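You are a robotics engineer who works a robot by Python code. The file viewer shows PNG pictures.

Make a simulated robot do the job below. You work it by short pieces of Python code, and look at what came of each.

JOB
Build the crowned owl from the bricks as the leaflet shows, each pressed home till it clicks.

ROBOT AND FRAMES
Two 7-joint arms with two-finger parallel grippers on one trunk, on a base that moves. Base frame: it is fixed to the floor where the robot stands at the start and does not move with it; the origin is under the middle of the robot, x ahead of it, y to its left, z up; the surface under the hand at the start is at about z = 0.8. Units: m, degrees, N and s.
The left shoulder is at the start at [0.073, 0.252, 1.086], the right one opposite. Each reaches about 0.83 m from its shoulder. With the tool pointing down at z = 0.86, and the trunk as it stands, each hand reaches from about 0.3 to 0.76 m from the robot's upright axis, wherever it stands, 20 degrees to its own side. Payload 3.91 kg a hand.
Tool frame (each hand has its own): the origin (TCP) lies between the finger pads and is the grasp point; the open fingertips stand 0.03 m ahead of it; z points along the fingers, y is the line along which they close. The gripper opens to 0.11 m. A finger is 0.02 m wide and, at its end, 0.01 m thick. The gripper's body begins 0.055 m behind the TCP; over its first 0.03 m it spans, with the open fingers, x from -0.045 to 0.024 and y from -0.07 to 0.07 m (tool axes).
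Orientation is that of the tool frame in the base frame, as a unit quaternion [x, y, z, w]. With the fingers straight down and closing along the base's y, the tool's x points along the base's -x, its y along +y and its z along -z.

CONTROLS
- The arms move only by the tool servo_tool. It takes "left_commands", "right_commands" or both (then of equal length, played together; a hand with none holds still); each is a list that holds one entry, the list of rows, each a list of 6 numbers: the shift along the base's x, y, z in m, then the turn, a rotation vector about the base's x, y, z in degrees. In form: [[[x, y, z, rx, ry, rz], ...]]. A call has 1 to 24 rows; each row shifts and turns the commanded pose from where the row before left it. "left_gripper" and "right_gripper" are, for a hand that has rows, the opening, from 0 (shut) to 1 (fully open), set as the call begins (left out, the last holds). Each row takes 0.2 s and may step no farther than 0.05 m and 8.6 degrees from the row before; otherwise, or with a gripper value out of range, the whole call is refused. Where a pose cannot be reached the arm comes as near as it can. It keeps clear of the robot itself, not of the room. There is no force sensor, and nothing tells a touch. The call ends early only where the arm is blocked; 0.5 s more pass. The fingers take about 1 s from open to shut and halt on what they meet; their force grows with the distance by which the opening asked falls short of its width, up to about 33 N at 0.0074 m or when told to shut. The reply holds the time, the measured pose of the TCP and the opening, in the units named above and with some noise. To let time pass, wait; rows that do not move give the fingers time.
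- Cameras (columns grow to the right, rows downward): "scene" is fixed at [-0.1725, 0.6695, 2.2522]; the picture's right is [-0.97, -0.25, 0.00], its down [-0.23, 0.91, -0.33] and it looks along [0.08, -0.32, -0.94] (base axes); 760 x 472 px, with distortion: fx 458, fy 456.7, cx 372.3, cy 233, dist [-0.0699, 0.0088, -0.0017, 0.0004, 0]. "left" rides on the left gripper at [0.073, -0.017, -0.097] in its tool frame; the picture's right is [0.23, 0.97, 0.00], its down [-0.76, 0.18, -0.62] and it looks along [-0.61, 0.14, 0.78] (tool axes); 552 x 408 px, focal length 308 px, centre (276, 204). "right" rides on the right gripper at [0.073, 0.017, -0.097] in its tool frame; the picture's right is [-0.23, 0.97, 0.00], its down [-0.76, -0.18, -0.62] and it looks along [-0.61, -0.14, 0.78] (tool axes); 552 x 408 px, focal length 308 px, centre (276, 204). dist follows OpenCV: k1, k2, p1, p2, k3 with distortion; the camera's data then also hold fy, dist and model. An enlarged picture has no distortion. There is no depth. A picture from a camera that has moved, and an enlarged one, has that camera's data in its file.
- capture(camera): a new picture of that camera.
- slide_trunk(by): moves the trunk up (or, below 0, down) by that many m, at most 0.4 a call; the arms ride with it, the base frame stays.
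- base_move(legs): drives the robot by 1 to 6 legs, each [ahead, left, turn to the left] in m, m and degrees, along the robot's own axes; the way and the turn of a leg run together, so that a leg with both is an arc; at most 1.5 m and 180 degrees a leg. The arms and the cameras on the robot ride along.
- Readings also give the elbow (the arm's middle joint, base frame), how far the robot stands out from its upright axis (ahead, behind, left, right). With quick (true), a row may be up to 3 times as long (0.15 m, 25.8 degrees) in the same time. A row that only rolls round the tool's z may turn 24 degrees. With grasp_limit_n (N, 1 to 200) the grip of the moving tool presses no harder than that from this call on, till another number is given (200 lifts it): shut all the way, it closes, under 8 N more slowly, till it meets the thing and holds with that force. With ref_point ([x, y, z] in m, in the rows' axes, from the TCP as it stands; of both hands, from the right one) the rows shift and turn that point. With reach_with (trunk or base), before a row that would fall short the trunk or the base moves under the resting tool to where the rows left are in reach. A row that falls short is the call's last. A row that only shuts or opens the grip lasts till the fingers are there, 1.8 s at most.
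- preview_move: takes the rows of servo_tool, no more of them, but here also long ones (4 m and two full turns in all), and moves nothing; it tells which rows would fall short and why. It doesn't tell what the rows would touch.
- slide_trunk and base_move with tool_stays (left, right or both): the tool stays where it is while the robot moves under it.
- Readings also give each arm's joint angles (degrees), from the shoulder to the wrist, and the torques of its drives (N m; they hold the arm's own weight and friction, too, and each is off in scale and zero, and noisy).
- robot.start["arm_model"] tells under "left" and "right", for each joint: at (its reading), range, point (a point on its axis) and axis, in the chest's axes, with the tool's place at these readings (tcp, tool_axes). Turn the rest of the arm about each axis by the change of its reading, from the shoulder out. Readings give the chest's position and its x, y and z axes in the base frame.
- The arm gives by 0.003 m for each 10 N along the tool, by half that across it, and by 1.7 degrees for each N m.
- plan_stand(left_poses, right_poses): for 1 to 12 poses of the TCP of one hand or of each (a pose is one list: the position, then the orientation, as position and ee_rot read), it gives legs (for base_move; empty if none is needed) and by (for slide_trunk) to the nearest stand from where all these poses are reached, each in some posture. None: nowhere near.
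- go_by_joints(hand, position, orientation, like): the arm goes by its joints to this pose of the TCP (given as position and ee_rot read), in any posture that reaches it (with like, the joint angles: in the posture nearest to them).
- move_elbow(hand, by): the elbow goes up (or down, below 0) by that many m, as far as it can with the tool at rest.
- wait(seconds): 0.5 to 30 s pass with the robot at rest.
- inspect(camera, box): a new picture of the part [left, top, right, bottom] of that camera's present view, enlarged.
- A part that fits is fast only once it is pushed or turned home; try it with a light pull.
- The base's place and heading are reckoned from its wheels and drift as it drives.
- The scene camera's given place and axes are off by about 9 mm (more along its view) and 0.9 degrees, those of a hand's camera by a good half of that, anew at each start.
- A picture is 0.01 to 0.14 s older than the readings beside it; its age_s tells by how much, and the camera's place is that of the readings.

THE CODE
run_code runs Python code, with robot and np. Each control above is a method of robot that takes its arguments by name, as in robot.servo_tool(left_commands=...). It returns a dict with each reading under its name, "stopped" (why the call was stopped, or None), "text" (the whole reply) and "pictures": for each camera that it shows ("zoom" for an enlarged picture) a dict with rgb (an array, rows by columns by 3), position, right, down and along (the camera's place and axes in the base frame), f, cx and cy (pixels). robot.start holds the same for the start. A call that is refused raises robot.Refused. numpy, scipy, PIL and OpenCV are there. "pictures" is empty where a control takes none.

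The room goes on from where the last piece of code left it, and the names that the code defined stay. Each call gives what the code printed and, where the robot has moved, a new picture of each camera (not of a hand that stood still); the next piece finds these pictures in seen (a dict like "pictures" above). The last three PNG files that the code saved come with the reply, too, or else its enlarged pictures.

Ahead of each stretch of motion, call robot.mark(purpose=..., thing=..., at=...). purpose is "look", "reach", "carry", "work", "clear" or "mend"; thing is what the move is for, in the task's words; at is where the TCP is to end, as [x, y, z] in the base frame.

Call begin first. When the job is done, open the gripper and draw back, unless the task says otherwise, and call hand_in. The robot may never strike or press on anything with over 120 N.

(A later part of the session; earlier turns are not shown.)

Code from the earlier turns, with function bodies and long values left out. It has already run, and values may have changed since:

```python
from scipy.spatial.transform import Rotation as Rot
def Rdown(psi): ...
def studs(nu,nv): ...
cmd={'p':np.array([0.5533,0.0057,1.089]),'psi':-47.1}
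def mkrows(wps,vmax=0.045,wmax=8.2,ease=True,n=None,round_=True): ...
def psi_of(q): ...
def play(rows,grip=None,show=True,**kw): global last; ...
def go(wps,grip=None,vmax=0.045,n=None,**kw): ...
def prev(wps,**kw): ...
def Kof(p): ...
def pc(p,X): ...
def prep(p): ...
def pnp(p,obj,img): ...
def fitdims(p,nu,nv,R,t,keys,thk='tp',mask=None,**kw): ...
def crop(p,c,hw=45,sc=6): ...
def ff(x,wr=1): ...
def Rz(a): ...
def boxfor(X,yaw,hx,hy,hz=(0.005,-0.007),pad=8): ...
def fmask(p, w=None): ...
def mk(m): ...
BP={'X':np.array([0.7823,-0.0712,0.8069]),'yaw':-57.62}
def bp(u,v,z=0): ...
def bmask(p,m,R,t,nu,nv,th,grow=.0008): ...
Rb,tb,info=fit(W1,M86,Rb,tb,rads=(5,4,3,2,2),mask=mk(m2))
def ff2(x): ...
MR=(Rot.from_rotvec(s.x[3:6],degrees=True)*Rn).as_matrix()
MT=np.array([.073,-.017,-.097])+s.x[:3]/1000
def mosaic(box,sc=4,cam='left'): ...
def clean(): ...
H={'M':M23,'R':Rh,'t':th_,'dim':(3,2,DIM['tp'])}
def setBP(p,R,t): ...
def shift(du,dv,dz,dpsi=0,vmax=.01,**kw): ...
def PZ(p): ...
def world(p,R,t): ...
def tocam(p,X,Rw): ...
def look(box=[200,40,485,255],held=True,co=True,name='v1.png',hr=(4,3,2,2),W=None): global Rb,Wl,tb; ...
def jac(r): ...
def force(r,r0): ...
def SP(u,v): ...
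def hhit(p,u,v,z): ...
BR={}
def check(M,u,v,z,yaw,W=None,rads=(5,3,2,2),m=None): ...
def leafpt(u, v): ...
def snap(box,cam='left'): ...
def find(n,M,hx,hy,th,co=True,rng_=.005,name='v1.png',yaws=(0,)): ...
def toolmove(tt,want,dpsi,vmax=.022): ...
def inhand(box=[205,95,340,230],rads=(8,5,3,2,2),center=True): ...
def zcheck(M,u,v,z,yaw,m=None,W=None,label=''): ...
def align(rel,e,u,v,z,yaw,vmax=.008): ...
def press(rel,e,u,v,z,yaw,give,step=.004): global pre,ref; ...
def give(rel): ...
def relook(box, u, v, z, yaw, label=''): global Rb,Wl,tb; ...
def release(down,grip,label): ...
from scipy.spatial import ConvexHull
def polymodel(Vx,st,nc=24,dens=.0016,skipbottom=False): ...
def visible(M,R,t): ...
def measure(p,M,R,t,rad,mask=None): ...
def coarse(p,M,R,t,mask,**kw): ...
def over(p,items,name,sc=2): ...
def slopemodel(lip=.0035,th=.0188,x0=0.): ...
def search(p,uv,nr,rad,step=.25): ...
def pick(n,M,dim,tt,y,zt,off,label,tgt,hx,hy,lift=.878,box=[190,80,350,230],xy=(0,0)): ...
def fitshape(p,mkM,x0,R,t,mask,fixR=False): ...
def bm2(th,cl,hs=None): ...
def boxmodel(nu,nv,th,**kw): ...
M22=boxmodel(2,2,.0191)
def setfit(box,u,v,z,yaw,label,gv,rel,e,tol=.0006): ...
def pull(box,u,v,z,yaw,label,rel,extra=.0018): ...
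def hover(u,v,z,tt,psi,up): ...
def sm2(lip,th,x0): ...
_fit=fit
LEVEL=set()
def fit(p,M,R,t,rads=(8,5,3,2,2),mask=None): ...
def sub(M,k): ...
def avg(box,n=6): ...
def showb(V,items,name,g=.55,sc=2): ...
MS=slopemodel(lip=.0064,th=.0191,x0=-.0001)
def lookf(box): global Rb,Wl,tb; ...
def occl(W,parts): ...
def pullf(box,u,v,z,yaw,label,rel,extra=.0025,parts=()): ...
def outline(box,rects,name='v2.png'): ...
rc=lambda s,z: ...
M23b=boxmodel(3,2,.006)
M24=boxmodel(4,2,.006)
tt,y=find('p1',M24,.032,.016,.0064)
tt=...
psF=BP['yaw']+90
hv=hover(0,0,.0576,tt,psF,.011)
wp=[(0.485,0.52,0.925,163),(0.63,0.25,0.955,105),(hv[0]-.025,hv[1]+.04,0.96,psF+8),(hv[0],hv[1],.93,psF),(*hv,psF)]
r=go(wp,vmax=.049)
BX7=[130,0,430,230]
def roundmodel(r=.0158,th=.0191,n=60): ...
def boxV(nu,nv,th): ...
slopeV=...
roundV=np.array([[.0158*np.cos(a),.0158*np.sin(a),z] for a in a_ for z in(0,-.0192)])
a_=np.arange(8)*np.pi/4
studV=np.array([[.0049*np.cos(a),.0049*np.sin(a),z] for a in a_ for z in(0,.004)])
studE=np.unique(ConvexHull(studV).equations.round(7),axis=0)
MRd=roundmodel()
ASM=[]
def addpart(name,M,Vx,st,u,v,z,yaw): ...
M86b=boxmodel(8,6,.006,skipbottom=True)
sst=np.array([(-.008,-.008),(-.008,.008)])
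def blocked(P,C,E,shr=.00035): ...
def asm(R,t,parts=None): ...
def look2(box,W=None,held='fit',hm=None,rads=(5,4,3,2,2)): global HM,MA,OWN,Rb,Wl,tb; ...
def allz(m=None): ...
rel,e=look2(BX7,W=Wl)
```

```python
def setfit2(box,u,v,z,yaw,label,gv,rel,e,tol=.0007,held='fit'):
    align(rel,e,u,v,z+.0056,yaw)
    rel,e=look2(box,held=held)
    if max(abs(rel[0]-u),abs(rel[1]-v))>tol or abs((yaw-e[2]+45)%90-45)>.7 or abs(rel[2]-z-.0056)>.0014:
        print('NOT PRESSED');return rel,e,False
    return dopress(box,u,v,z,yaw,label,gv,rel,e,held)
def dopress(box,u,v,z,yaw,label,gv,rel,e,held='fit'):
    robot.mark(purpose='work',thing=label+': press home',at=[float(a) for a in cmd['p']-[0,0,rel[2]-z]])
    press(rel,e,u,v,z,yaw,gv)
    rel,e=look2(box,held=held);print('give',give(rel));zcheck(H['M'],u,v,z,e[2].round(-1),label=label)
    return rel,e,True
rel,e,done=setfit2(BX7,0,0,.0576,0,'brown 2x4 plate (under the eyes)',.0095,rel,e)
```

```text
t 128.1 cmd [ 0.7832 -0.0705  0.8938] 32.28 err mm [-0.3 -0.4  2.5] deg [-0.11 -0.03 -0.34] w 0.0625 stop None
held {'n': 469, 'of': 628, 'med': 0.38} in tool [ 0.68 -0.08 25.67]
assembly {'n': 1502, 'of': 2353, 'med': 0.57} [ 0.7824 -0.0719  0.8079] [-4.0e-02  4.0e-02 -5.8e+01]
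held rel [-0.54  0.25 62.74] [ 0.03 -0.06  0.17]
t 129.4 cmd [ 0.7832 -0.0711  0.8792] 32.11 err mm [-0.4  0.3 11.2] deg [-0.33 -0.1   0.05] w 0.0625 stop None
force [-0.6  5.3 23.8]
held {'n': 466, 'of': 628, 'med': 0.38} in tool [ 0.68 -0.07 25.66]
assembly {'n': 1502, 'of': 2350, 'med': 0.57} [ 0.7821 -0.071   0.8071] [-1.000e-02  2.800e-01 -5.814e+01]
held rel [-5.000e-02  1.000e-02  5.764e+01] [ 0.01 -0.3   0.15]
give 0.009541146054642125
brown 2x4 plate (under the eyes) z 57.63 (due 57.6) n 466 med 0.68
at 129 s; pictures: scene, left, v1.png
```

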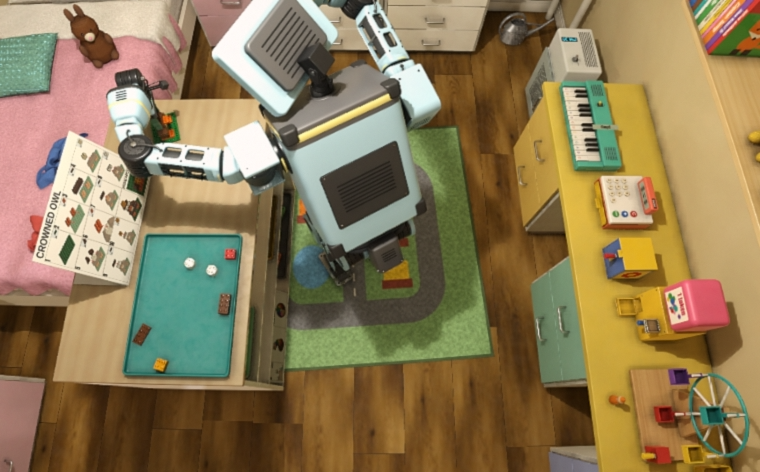

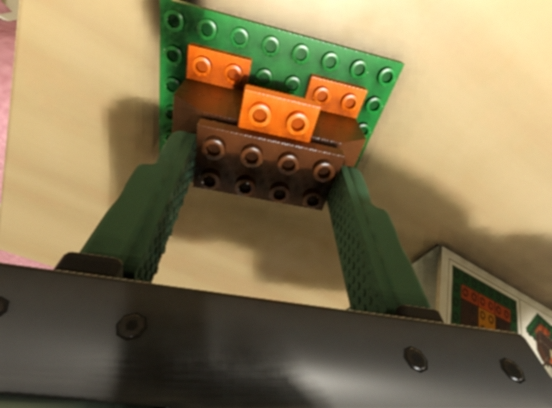

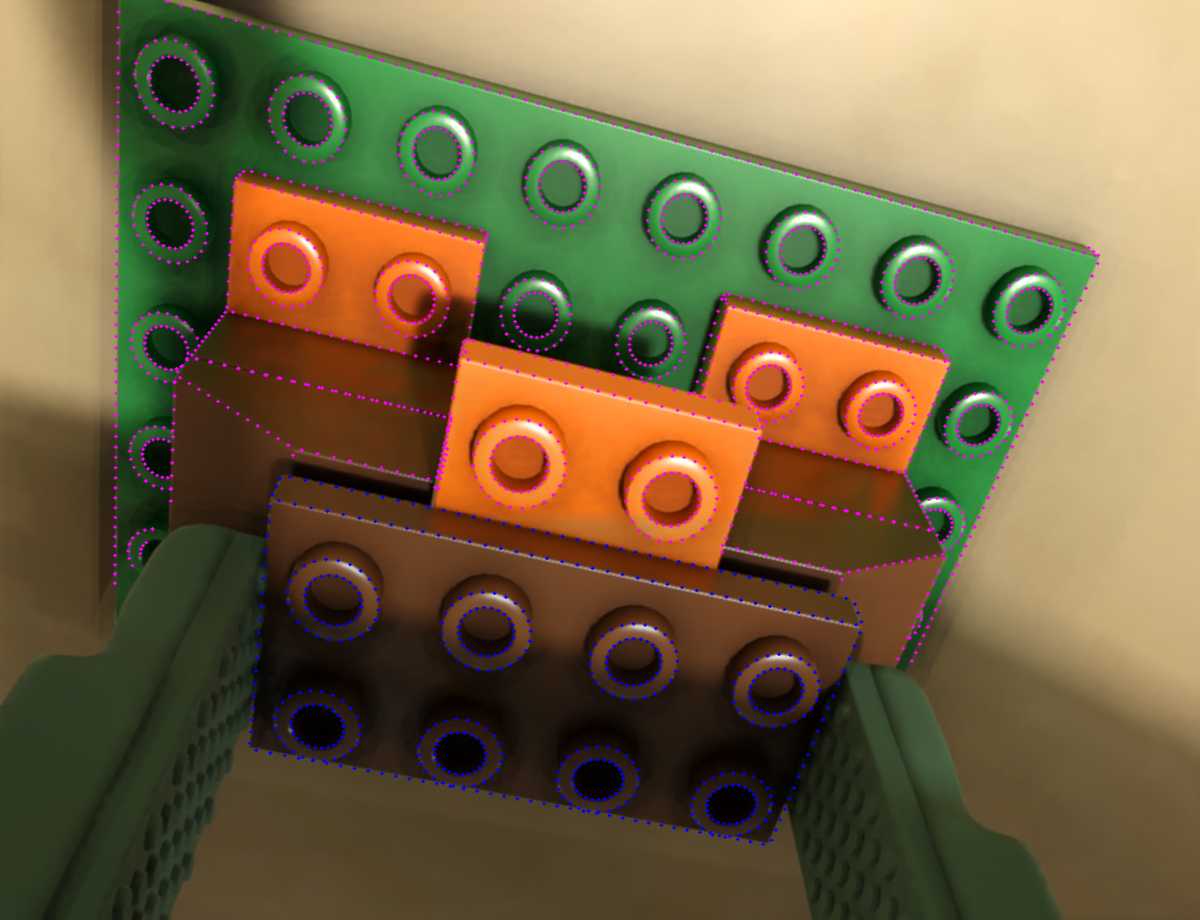

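```python
def pull2(box,u,v,z,label,rel,extra=.0024,held='fit'):
    g=give(rel)
    robot.mark(purpose='work',thing=label+': light pull',at=[float(a) for a in cmd['p']+[0,0,g+extra]])
    shift(0,0,g+extra,vmax=.007)
    rel2,e=look2(box,held=held)
    ok=abs(rel2[2]-rel[2])<.0003;print('holds' if ok else 'CAME LOOSE');return ok
ok=pull2(BX7,0,0,.0576,'brown 2x4 plate (under the eyes)',rel)
if ok:
    release(.003,0.68,'brown 2x4 plate (under the eyes)');addpart('plate 1',M24,boxV(4,2,.0064),studs(4,2),0,0,.0576,0)
    BPC=cmd['p']+Rdown(cmd['psi']).as_matrix()@(MT+MR@H['t'])-np.array([0,0,.0576]);BPC[2]=.8058;print(BPC)
    X,y=BR['w2'];ps=y+90;c0=cmd['p']
    wp=[(c0[0],c0[1],0.94,cmd['psi']+1),(0.70,0.05,0.955,65),(0.61,0.24,0.94,120),(X[0]+.015,X[1]-.02,0.92,ps-4),(X[0],X[1],0.885,ps)]
    print(np.round(mkrows(wp,vmax=.049)[:3],4));prev(wp+[(X[0],X[1],0.84,ps)],vmax=.049)
```

```text
t 130.6 cmd [ 0.7832 -0.0711  0.8911] 32.11 err mm [-0.6 -1.2  1.3] deg [-0.11 -0.03 -0.06] w 0.0625 stop None
held {'n': 468, 'of': 628, 'med': 0.38} in tool [ 0.69 -0.08 25.65]
assembly {'n': 1506, 'of': 2356, 'med': 0.54} [ 0.782  -0.0726  0.8091] [-1.000e-02  1.300e-01 -5.814e+01]
held rel [-3.000e-02 -0.000e+00  5.765e+01] [ 0.   -0.15  0.15]
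holds
t 131.1 cmd [ 0.7832 -0.0711  0.8881] 32.11 err mm [-0.2 -1.2  1. ] deg [-0.19 -0.17 -0.06] w 0.0625 stop None
t 131.6 cmd [ 0.7832 -0.0711  0.8881] 32.11 err mm [-0.6 -0.3  0.4] deg [-0.19 -0.17 -0.06] w 0.0746 stop None
[ 0.7826906 -0.0715441  0.8058   ]
[[-3.0000e-04  4.0000e-04  2.4400e-02  0.0000e+00  0.0000e+00  5.8380e-01]
 [-1.7100e-02  2.4900e-02  2.7400e-02  0.0000e+00  0.0000e+00  7.0246e+00]
 [-2.1200e-02  3.0800e-02  7.0000e-03  0.0000e+00  0.0000e+00  8.1757e+00]]
19 every row is in reach
at 132 s; pictures: scene, left, v1.png
```

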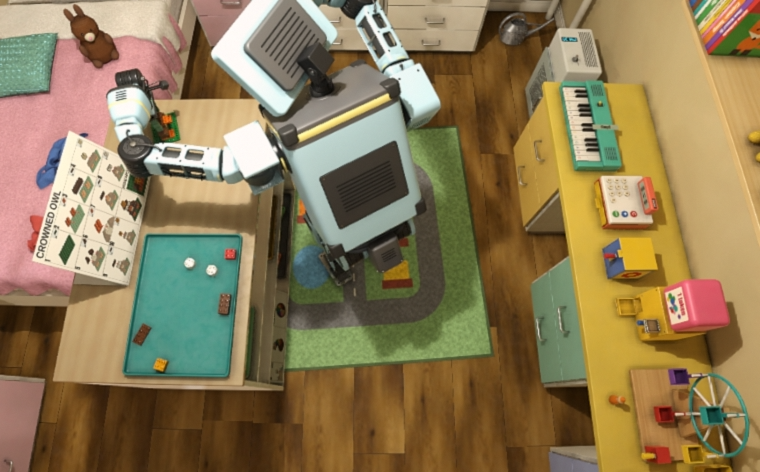

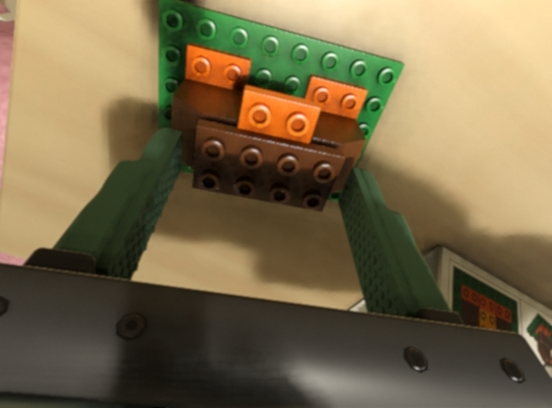

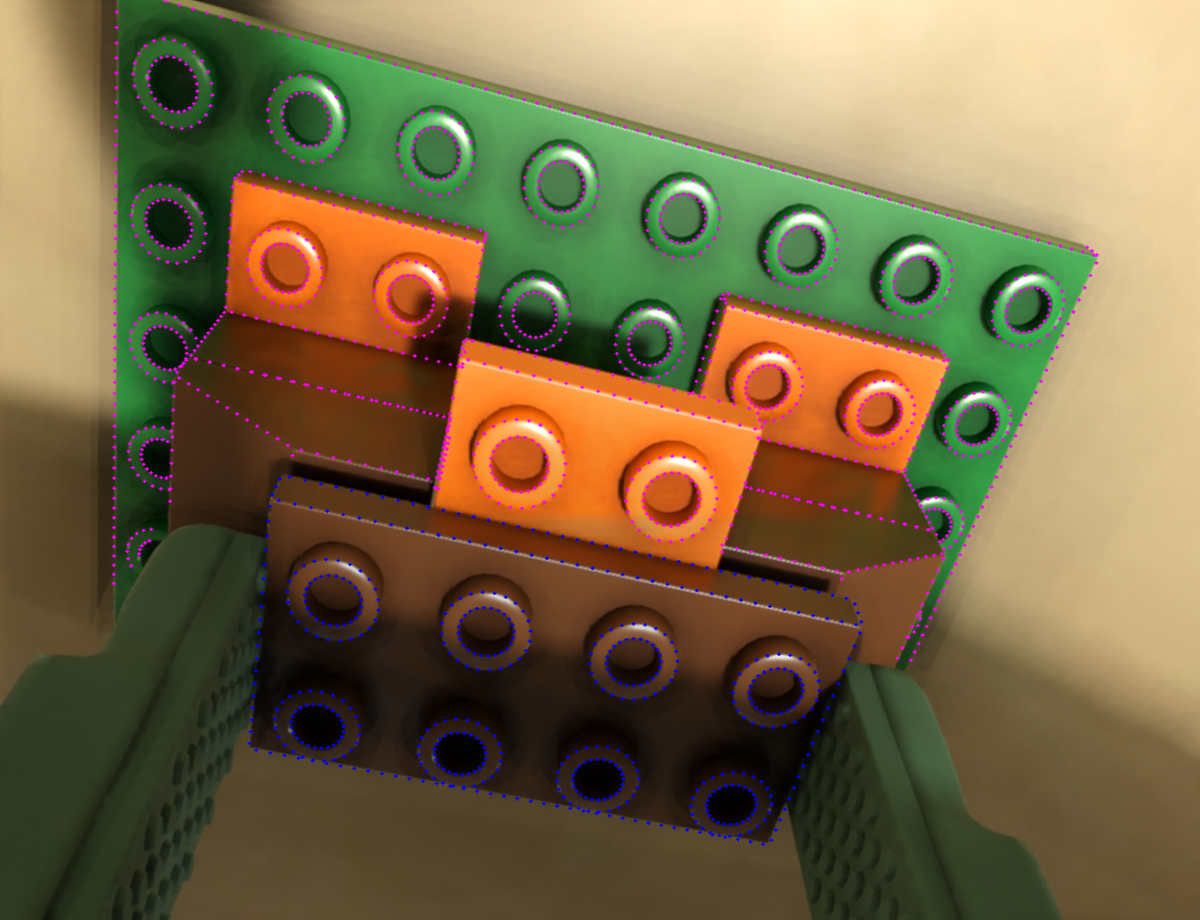

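```python
robot.mark(purpose='reach',thing='white round brick (first eye)',at=[float(X[0]),float(X[1]),0.844])
r=go(wp,vmax=.049);print(r['left_joint angles'],r['left_elbow'])
LEVEL.add(id(MRd[0]))
tt,y=find('w2',MRd,.016,.016,.0192)
```

```text
t 135.7 cmd [0.493  0.3952 0.885 ] 161.43 err mm [-0.4  0.4  0.4] deg [-0.15 -0.21 -0.43] w 0.0746 stop None
[-46.9, 19.9, 91.1, 128.2, -95.8, 100.9, -4.4] [0.1918, 0.4449, 1.0172]
w2 {'n': 236, 'of': 280, 'med': 0.37} [0.4936 0.3969 0.8247] [1.000e-02 1.000e-02 7.338e+01] in tool [ 0.54 -1.51 60.68]
at 136 s; pictures: scene, left, v1.png
```

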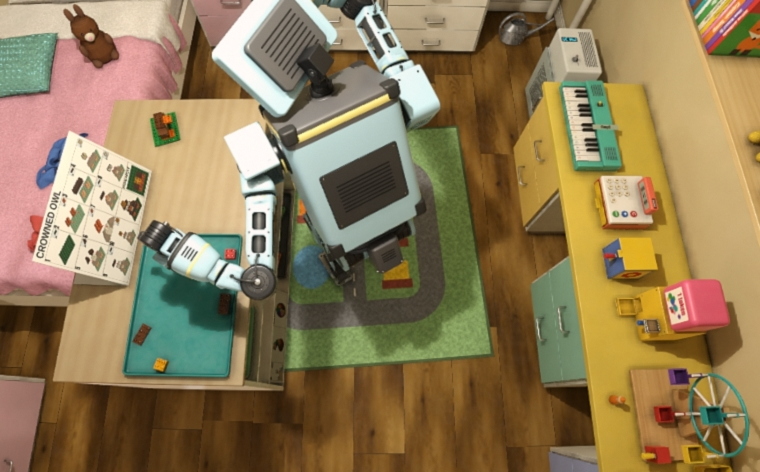

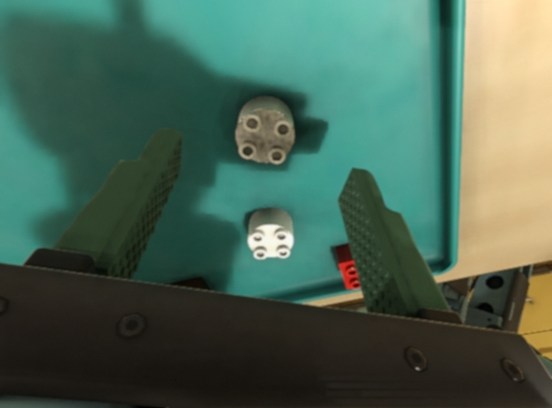

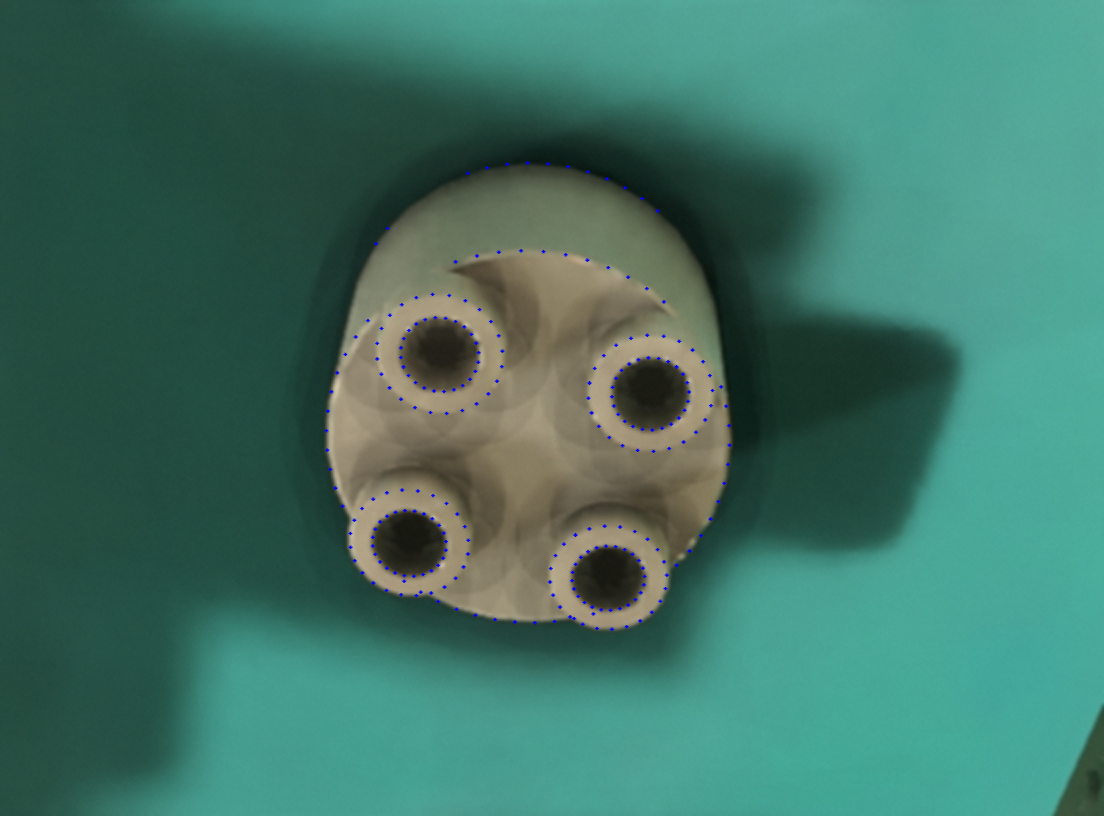

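```python
def toolmove(tt,want,dpsi,vmax=.022,grip=None):
    d=Rdown(cmd['psi']).as_matrix()@(np.array(tt)-np.array(want));E=cmd['p']+d;ps=cmd['psi']+dpsi
    wps=[(E[0],E[1],E[2]+.5*(-d[2]),ps),(E[0],E[1],E[2],ps)] if -d[2]>.01 else [(E[0],E[1],E[2],ps)]
    return go(wps,vmax=vmax,grip=grip)
def pick(n,M,dim,tt,y,zt,grip,label,tgt,hx,hy,lift=.878,box=[190,80,350,230],xy=(0,0)):
    dps=(y-cmd['psi']+45)%90-45
    toolmove(tt,[xy[0],xy[1],zt],dps,grip=grip or None)
    tt,y=find(n,M,hx,hy,dim[2],rng_=.002)
    assert abs(tt[2]-zt)<.0015 and abs(tt[0]-xy[0])<.002 and abs(tt[1])<.003,tt
    play([[0,0,0,0,0,0]],grip=0.0);H['dim']=dim
    robot.mark(purpose='carry',thing=label,at=[float(a) for a in tgt+[0,0,tt[2]]])
    go([(cmd['p'][0],cmd['p'][1],lift,cmd['psi'])],vmax=.02)
    return inhand(box=box)
tt,dy=pick('w2',MRd,(2,2,.0192),tt,y,.018,0.42,'white round brick (first eye)',bp(-.016,0,.0768),.016,.016,lift=.875)
psP=BP['yaw']+180-((dy+45)%90-45)
hv=hover(-.016,0,.0768,tt,psP,.011)
wp=[(0.505,0.38,0.93,161),(0.62,0.20,0.97,142),(hv[0]-.025,hv[1]+.035,0.975,psP+2),(hv[0],hv[1],.945,psP),(*hv,psP)]
prev(wp+[(hv[0],hv[1],hv[2]-.025,psP)],vmax=.049);print(hv,psP)
```

```text
t 136.7 cmd [0.494  0.3964 0.8423] 163.38 err mm [-1.3 -0.6  1.4] deg [-0.05 -0.34 -0.17] w 0.0454 stop None
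w2 {'n': 229, 'of': 280, 'med': 0.37} [0.4926 0.3955 0.8246] [1.00e-02 0.00e+00 7.31e+01] in tool [-0.06  0.3  19.06]
t 137.2 cmd [0.494  0.3964 0.8423] 163.38 err mm [-1.3 -0.7  1.2] deg [ 0.06 -0.36 -0.17] w 0.0301 stop None
t 138.2 cmd [0.494  0.3964 0.875 ] 163.38 err mm [0.1 0.8 2.1] deg [ 0.06 -0.36 -0.28] w 0.0296 stop None
in hand {'n': 200, 'of': 280, 'med': 0.43} [-0.1   0.04 18.87] [ -0.    -0.   -90.36]
15 every row is in reach
[ 0.77433543 -0.05802     0.91247187] 122.21844918110148
at 138 s; pictures: scene, left, v1.png
```

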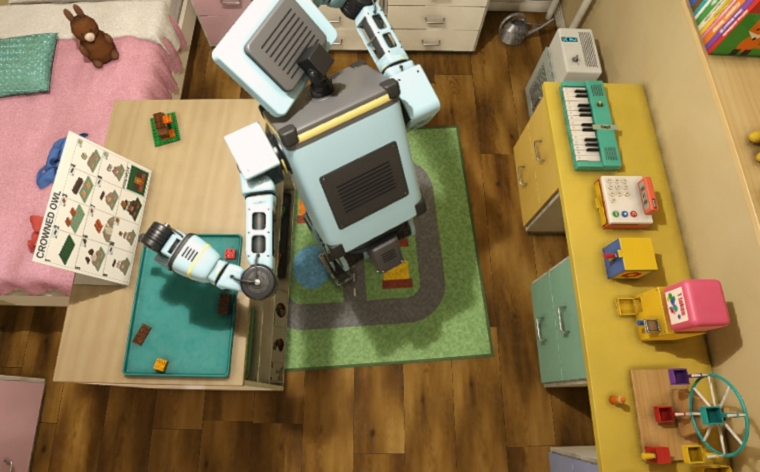

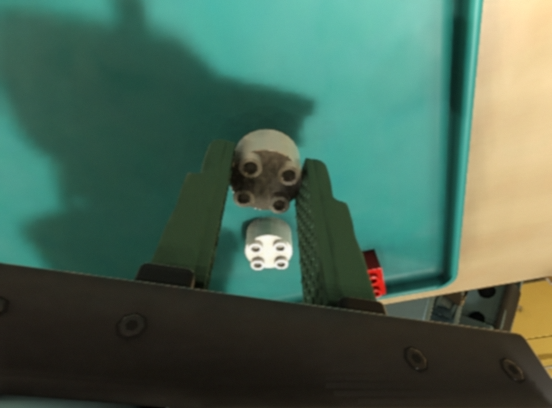

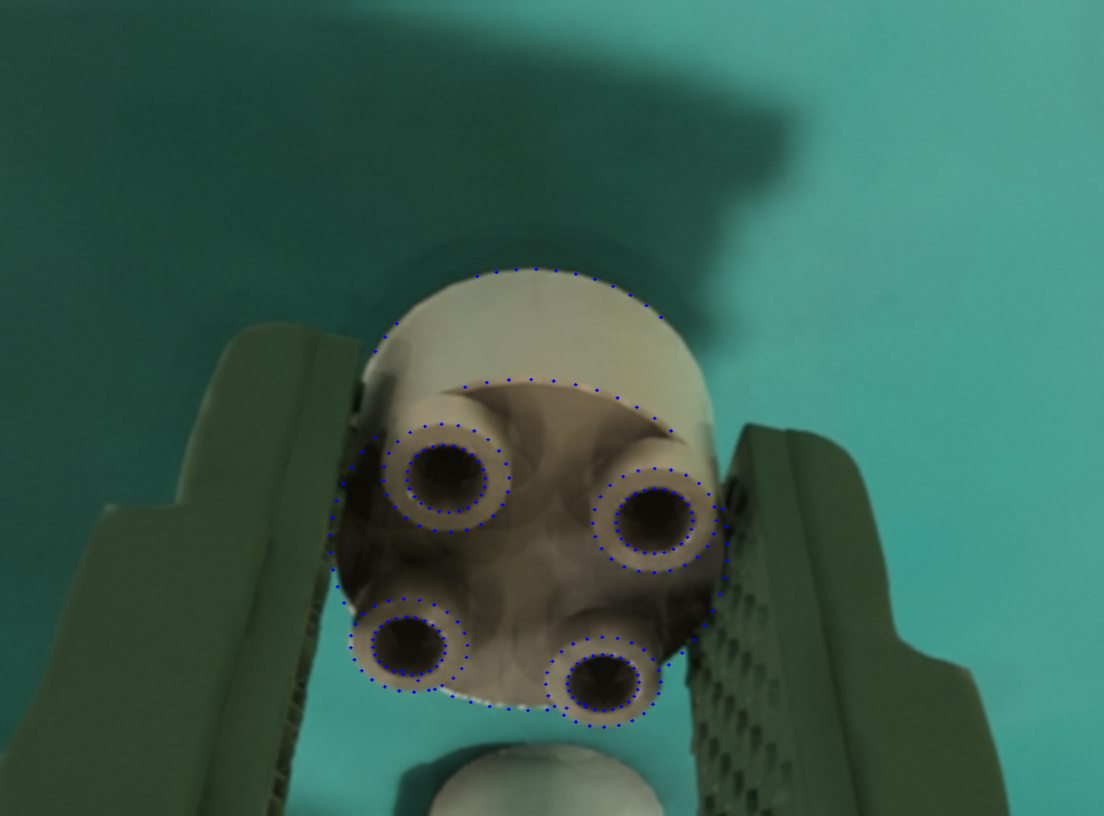

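```python
r=go(wp,vmax=.049);print(r['left_joint angles'],r['left_elbow'])
BX8=[150,0,420,240]
rel,e=look2(BX8);allz()
R_,t_,info=_fit(Wl,MRd,H['R'],H['t'],rads=(3,2,2),mask=mk(fmask(Wl)));print('free',info,(Rb.T@(t_-tb)*1000).round(2),Rot.from_matrix(Rb.T@R_).as_euler('xyz',degrees=True).round(2))
```

```text
t 141.4 cmd [ 0.7743 -0.058   0.9125] 122.22 err mm [-1.   0.7 -0.1] deg [-0.06 -0.1  -0.12] w 0.0296 stop None
[-48.8, 114.7, 78.4, 82.9, -85.6, 88.4, 6.5] [0.6167, 0.2057, 1.109]
held {'n': 183, 'of': 280, 'med': 0.47} in tool [ 0.    0.05 18.8 ]
assembly {'n': 1392, 'of': 2444, 'med': 0.42} [ 0.7822 -0.0713  0.8061] [ 3.000e-02 -5.000e-02 -5.814e+01]
held rel [-16.52  -0.2   87.54] [4.000e-02 3.000e-02 9.013e+01]
base dz z -0.02 (due 0.0) n 783 med 0.32
foot R dz z 0.05 (due 0.0) n 98 med 0.61
wing R dz z 0.08 (due 0.0) n 54 med 0.25
beak dz z 0.06 (due 0.0) n 141 med 0.55
plate 1 dz z -0.02 (due 0.0) n 278 med 0.61
free {'n': 186, 'of': 280, 'med': 0.48} [-16.6   -0.22  87.39] [-0.11  0.1  90.14]
at 141 s; pictures: scene, left, v1.png
```

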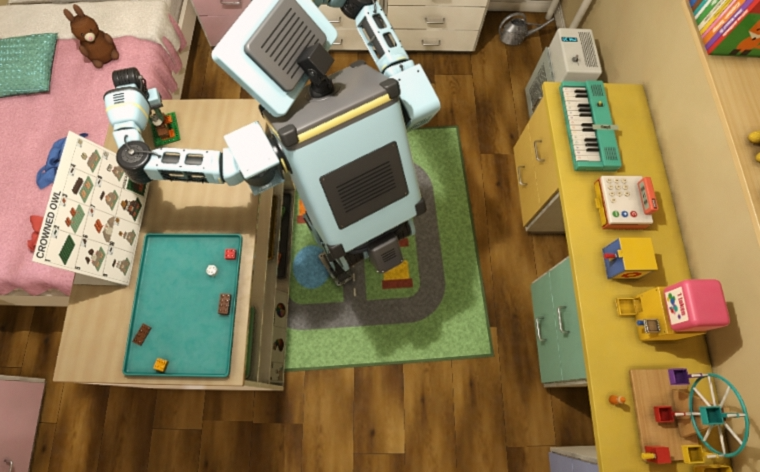

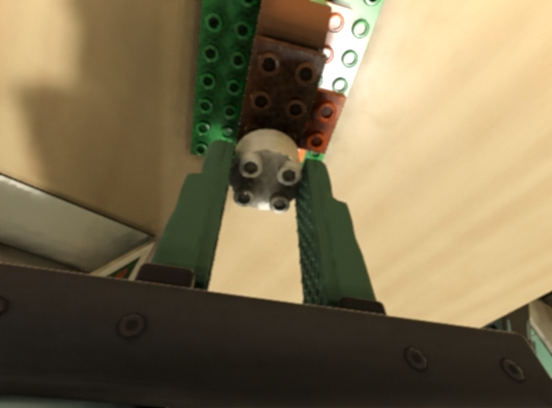

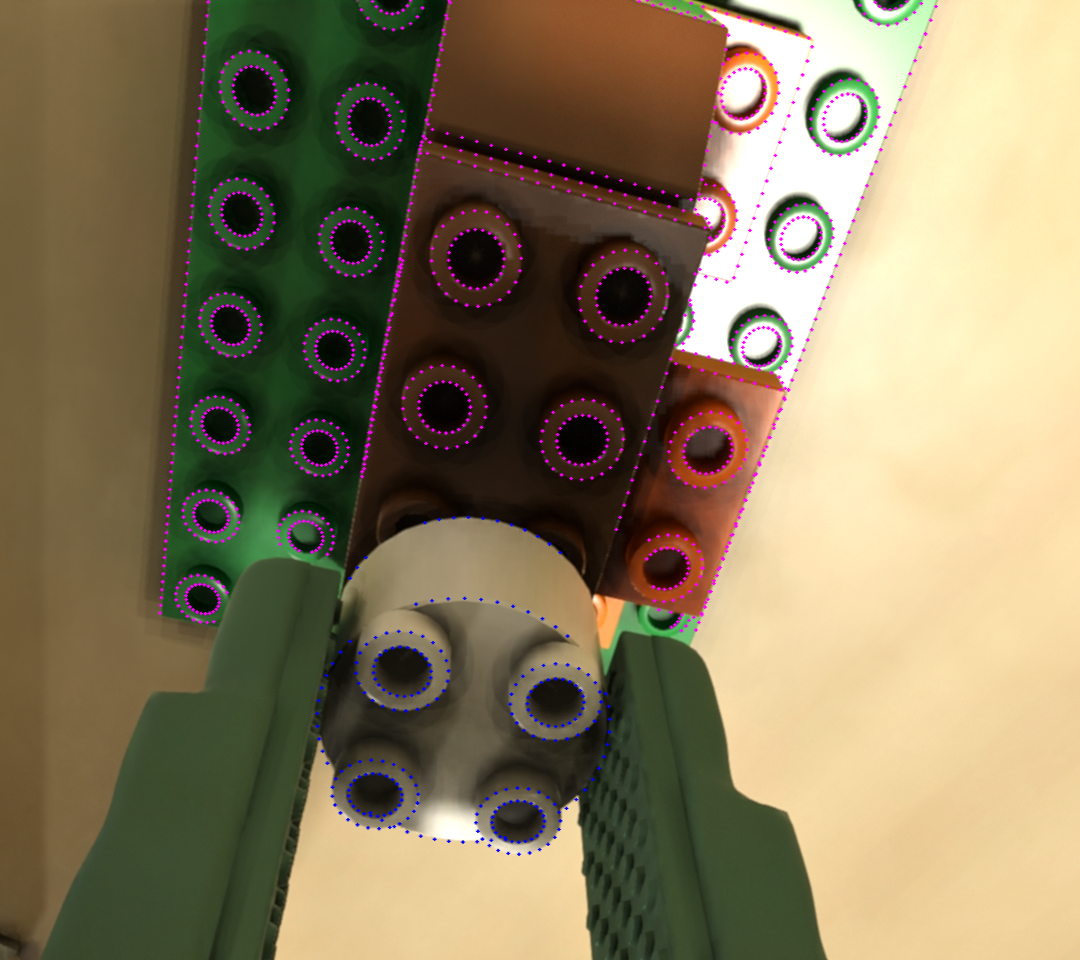

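```python
rel,e,done=setfit2(BX8,-.016,0,.0768,90,'white round brick (first eye)',.008,rel,e)
allz()
R_,t_,info=_fit(Wl,MRd,H['R'],H['t'],rads=(3,2,2),mask=mk(fmask(Wl)));print('free',info,(Rb.T@(t_-tb)*1000).round(2),Rot.from_matrix(Rb.T@R_).as_euler('xyz',degrees=True).round(2))
```

```text
t 141.9 cmd [ 0.7748 -0.0584  0.9073] 122.09 err mm [ 0.  -0.4 -0.2] deg [ 0.04 -0.16  0.17] w 0.0296 stop None
held {'n': 188, 'of': 280, 'med': 0.5} in tool [-0.02  0.05 18.86]
assembly {'n': 1365, 'of': 2404, 'med': 0.45} [ 0.7836 -0.0729  0.8056] [-1.000e-02 -1.200e-01 -5.828e+01]
held rel [-16.43  -0.12  82.64] [ 1.100e-01 -1.000e-02  9.016e+01]
t 143.5 cmd [ 0.7751 -0.0587  0.8935] 121.93 err mm [-1.5 -0.1  8.4] deg [-0.22 -0.4  -0.24] w 0.0301 stop None
force [ 1.1  3.3 15.6]
held {'n': 189, 'of': 280, 'med': 0.46} in tool [-0.14  0.05 18.99]
assembly {'n': 1296, 'of': 2363, 'med': 0.42} [ 0.7819 -0.0723  0.8065] [ -0.08   0.26 -58.28]
held rel [-16.32  -0.15  76.36] [-0.26 -0.09 89.9 ]
give 0.007558999190216312
white round brick (first eye) z 76.93 (due 76.8) n 188 med 0.63
base dz z 0.00 (due 0.0) n 710 med 0.33
foot R dz z 0.03 (due 0.0) n 96 med 0.57
wing R dz z 0.83 (due 0.0) n 52 med 0.29
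beak dz z -0.07 (due 0.0) n 120 med 0.75
plate 1 dz z 0.01 (due 0.0) n 272 med 0.68
free {'n': 188, 'of': 280, 'med': 0.46} [-16.31  -0.14  76.38] [-0.24 -0.23 89.85]
at 143 s; pictures: scene, left, v1.png
```

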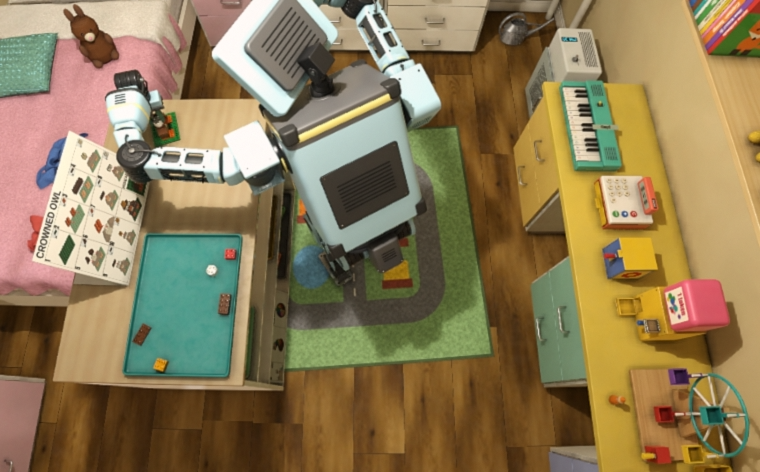

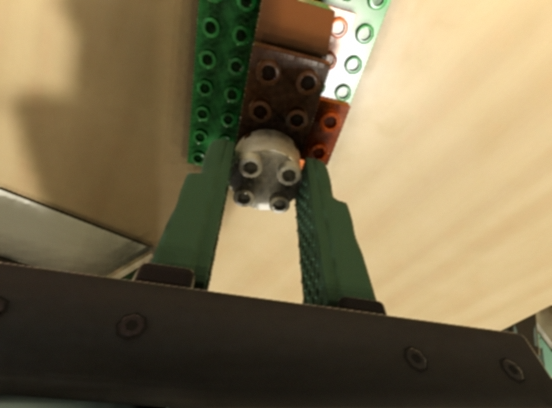

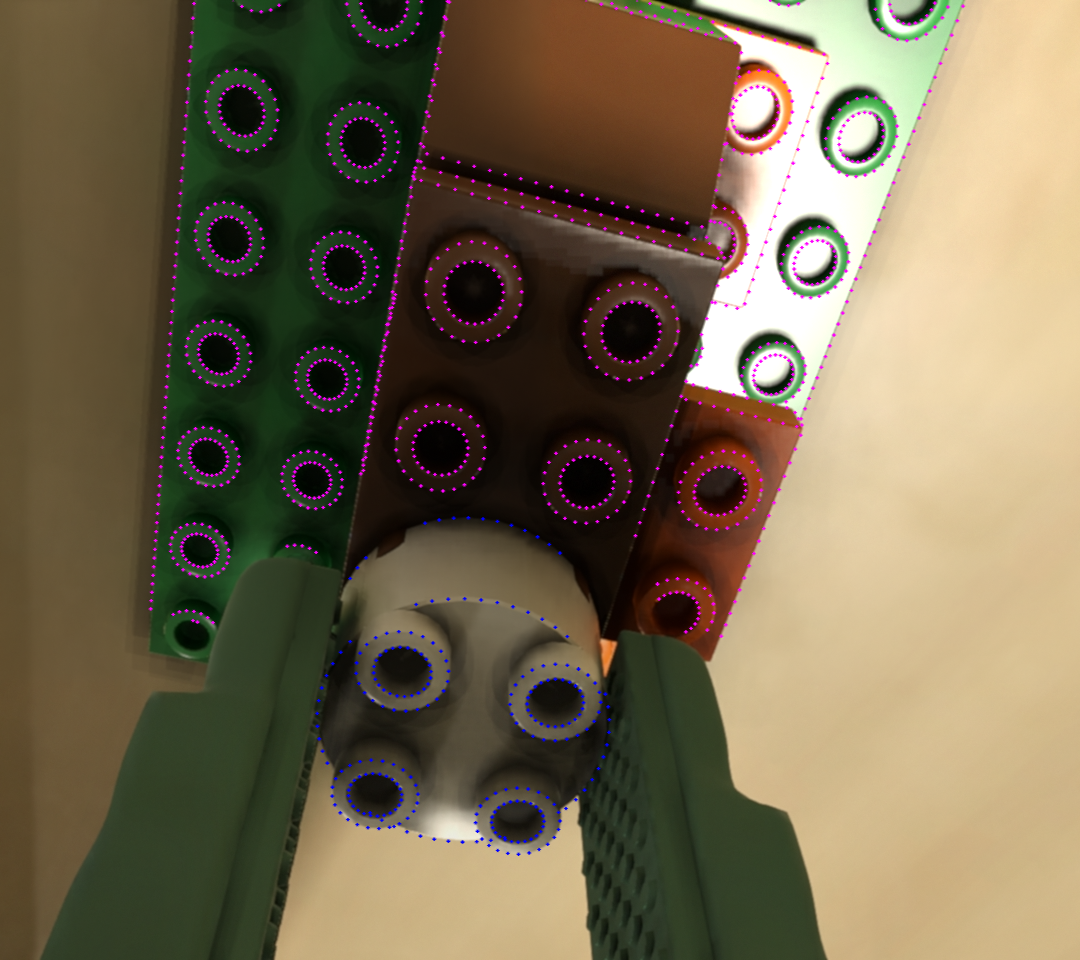

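```python
ok=pull2(BX8,-.016,0,.0768,'white round brick (first eye)',rel);allz();zcheck(MRd,-.016,0,.0768,90,label='eye')
if ok:
    release(.003,0.42,'white round brick (first eye)');addpart('eye L',MRd,roundV,studs(2,2),-.016,0,.0768,0)
    X,y=BR['w1'];ps=y+90;c0=cmd['p']
    wp=[(c0[0],c0[1],0.96,cmd['psi']),(0.70,0.05,0.97,128),(0.61,0.26,0.94,150),(X[0]+.025,X[1]-.005,0.92,ps-3),(X[0],X[1],0.885,ps)]
    print(np.round(mkrows(wp,vmax=.049)[:3],4));prev(wp+[(X[0],X[1],0.84,ps)],vmax=.049)
```

```text
t 144.3 cmd [ 0.7751 -0.0587  0.9035] 121.93 err mm [-0.4 -1.6  1.5] deg [ 0.1  -0.06 -0.34] w 0.0298 stop None
held {'n': 189, 'of': 280, 'med': 0.5} in tool [-0.15  0.06 18.99]
assembly {'n': 1289, 'of': 2359, 'med': 0.43} [ 0.7831 -0.0738  0.8095] [  0.     0.19 -58.27]
held rel [-16.29  -0.1   76.42] [-0.18 -0.   89.97]
holds
base dz z 0.00 (due 0.0) n 709 med 0.33
foot R dz z 0.02 (due 0.0) n 98 med 0.60
wing R dz z 0.86 (due 0.0) n 54 med 0.35
beak dz z -0.02 (due 0.0) n 123 med 0.70
plate 1 dz z -0.00 (due 0.0) n 272 med 0.62
eye z 76.92 (due 76.8) n 193 med 0.58
t 144.7 cmd [ 0.7751 -0.0587  0.9005] 121.93 err mm [-0.3 -0.5  2.9] deg [-0.11 -0.2  -0.19] w 0.0298 stop None
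t 145.3 cmd [ 0.7751 -0.0587  0.9005] 121.93 err mm [-0.4 -0.6  2.9] deg [-0.01 -0.26 -0.34] w 0.0459 stop None
[[ 0.      0.      0.0242  0.      0.      0.    ]
 [-0.0162  0.0235  0.034   0.      0.      1.3117]
 [-0.0271  0.0394  0.007   0.      0.      2.2176]]
16 every row is in reach
at 145 s; pictures: scene, left, v1.png
```

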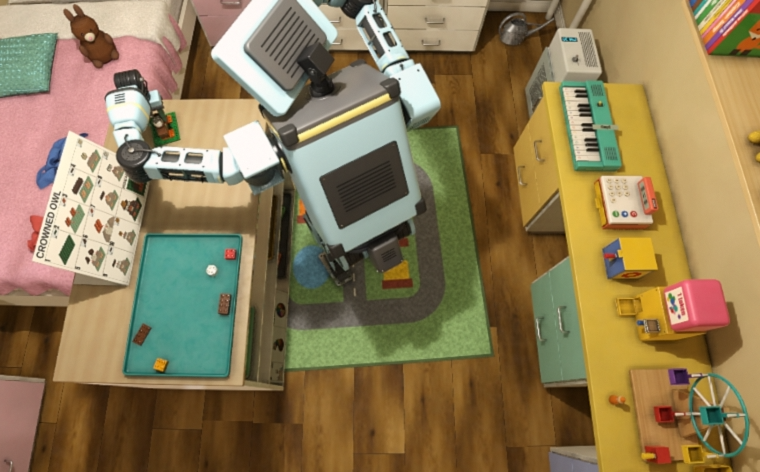

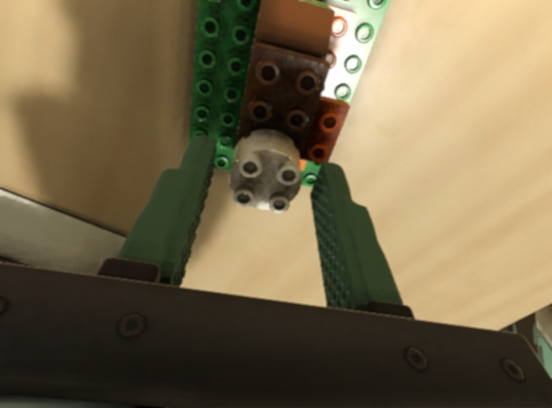

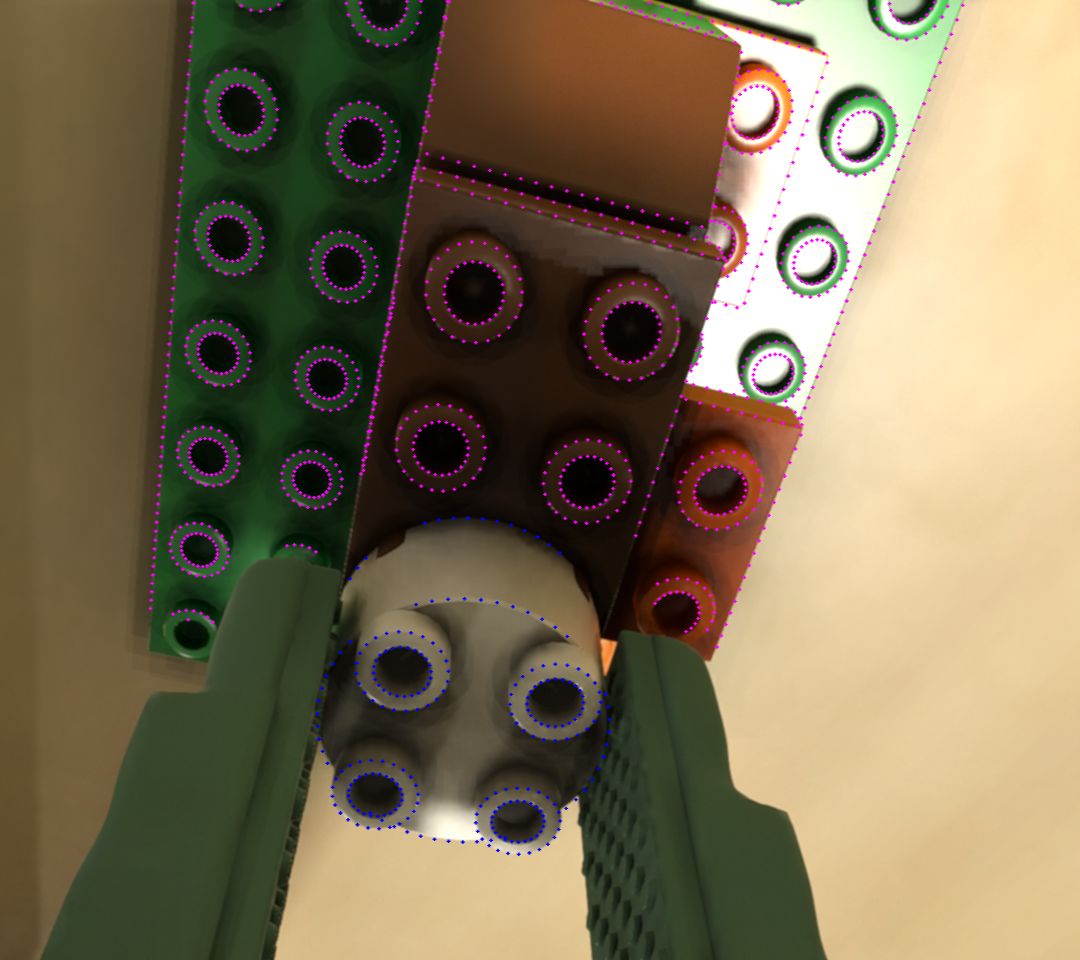

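```python
robot.mark(purpose='reach',thing='white round brick (second eye)',at=[float(X[0]),float(X[1]),0.844])
r=go(wp,vmax=.049);print(r['left_joint angles'],r['left_elbow'])
tt,y=find('w1',MRd,.016,.016,.0192,yaws=(0,-4,4))
```

```text
t 148.8 cmd [0.413  0.4008 0.885 ] 180.4 err mm [-0.5  0.2  2.7] deg [ 0.23 -0.34 -0.28] w 0.0459 stop None
[-46.7, 4.1, 93.1, 135.7, -96.2, 101.6, 6.1] [0.1105, 0.4006, 1.0206]
w1 {'n': 237, 'of': 280, 'med': 0.39} [0.4145 0.4023 0.8259] [1.000e-02 0.000e+00 8.954e+01] in tool [ 1.96 -1.24 61.77]
at 149 s; pictures: scene, left, v1.png
```

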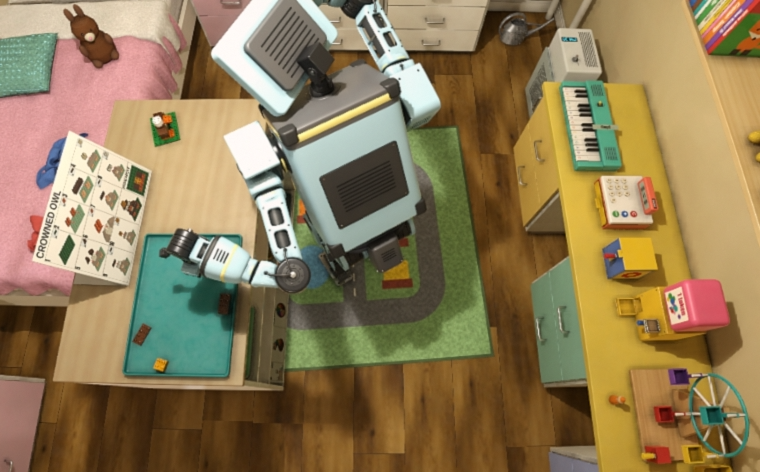

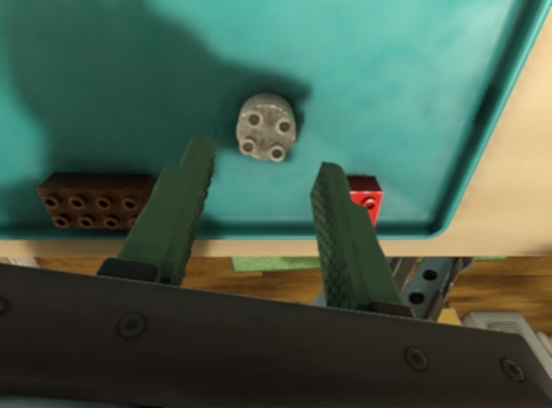

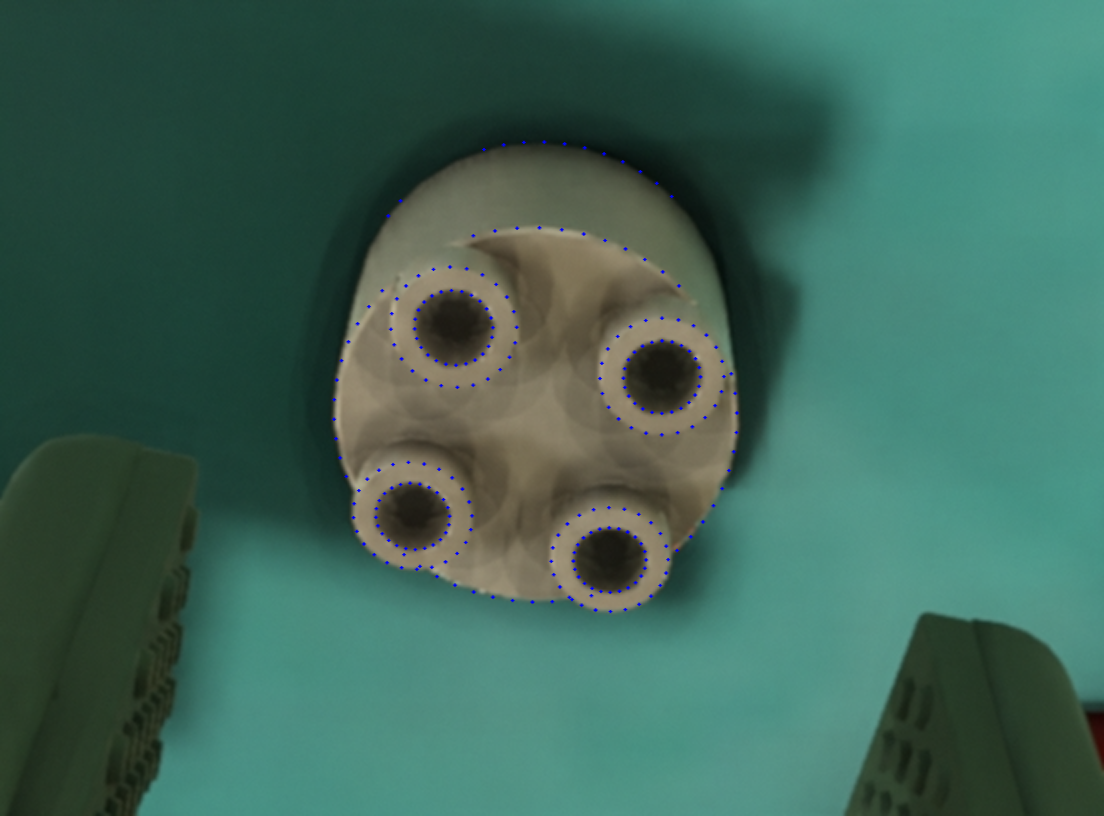

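```python
tt,dy=pick('w1',MRd,(2,2,.0192),tt,y,.018,0,'white round brick (second eye)',bp(.016,0,.0768),.016,.016,lift=.875)
psP=BP['yaw']+180-((dy+45)%90-45)
BPC=np.array([0.7751,-0.0587,.8058])+Rz(BP['yaw'])@np.array([.016,0,0]);print(BPC)
hv=hover(.019,0,.0768,tt,psP,.027)
wp=[(0.43,0.395,0.925,178),(0.62,0.25,0.965,148),(hv[0]-.035,hv[1]+.05,0.99,psP+3),(hv[0],hv[1],.965,psP),(*hv,psP)]
prev(wp+[(hv[0],hv[1],hv[2]-.04,psP)],vmax=.049);print(hv,psP)
```

```text
t 149.8 cmd [0.415  0.4021 0.8412] 179.54 err mm [-0.2  0.5  1.6] deg [-0.   -0.11  0.  ] w 0.0459 stop None
w1 {'n': 236, 'of': 280, 'med': 0.45} [0.4151 0.4021 0.8257] [ 2.000e-02 -0.000e+00  8.894e+01] in tool [ 0.35  0.5  17.15]
t 150.4 cmd [0.415  0.4021 0.8412] 179.54 err mm [-0.2  0.4  1.8] deg [-0.   -0.23  0.  ] w 0.0302 stop None
t 151.4 cmd [0.415  0.4021 0.875 ] 179.54 err mm [-0.7  0.6  0.8] deg [-0.   -0.23  0.  ] w 0.0302 stop None
in hand {'n': 189, 'of': 280, 'med': 0.43} [ 0.19 -0.11 17.38] [-1.000e-02 -0.000e+00 -9.057e+01]
[ 0.78351431 -0.0723088   0.8058    ]
17 every row is in reach
[ 0.79331566 -0.0883683   0.92697563] 122.2976507839926
at 151 s; pictures: scene, left, v1.png
```

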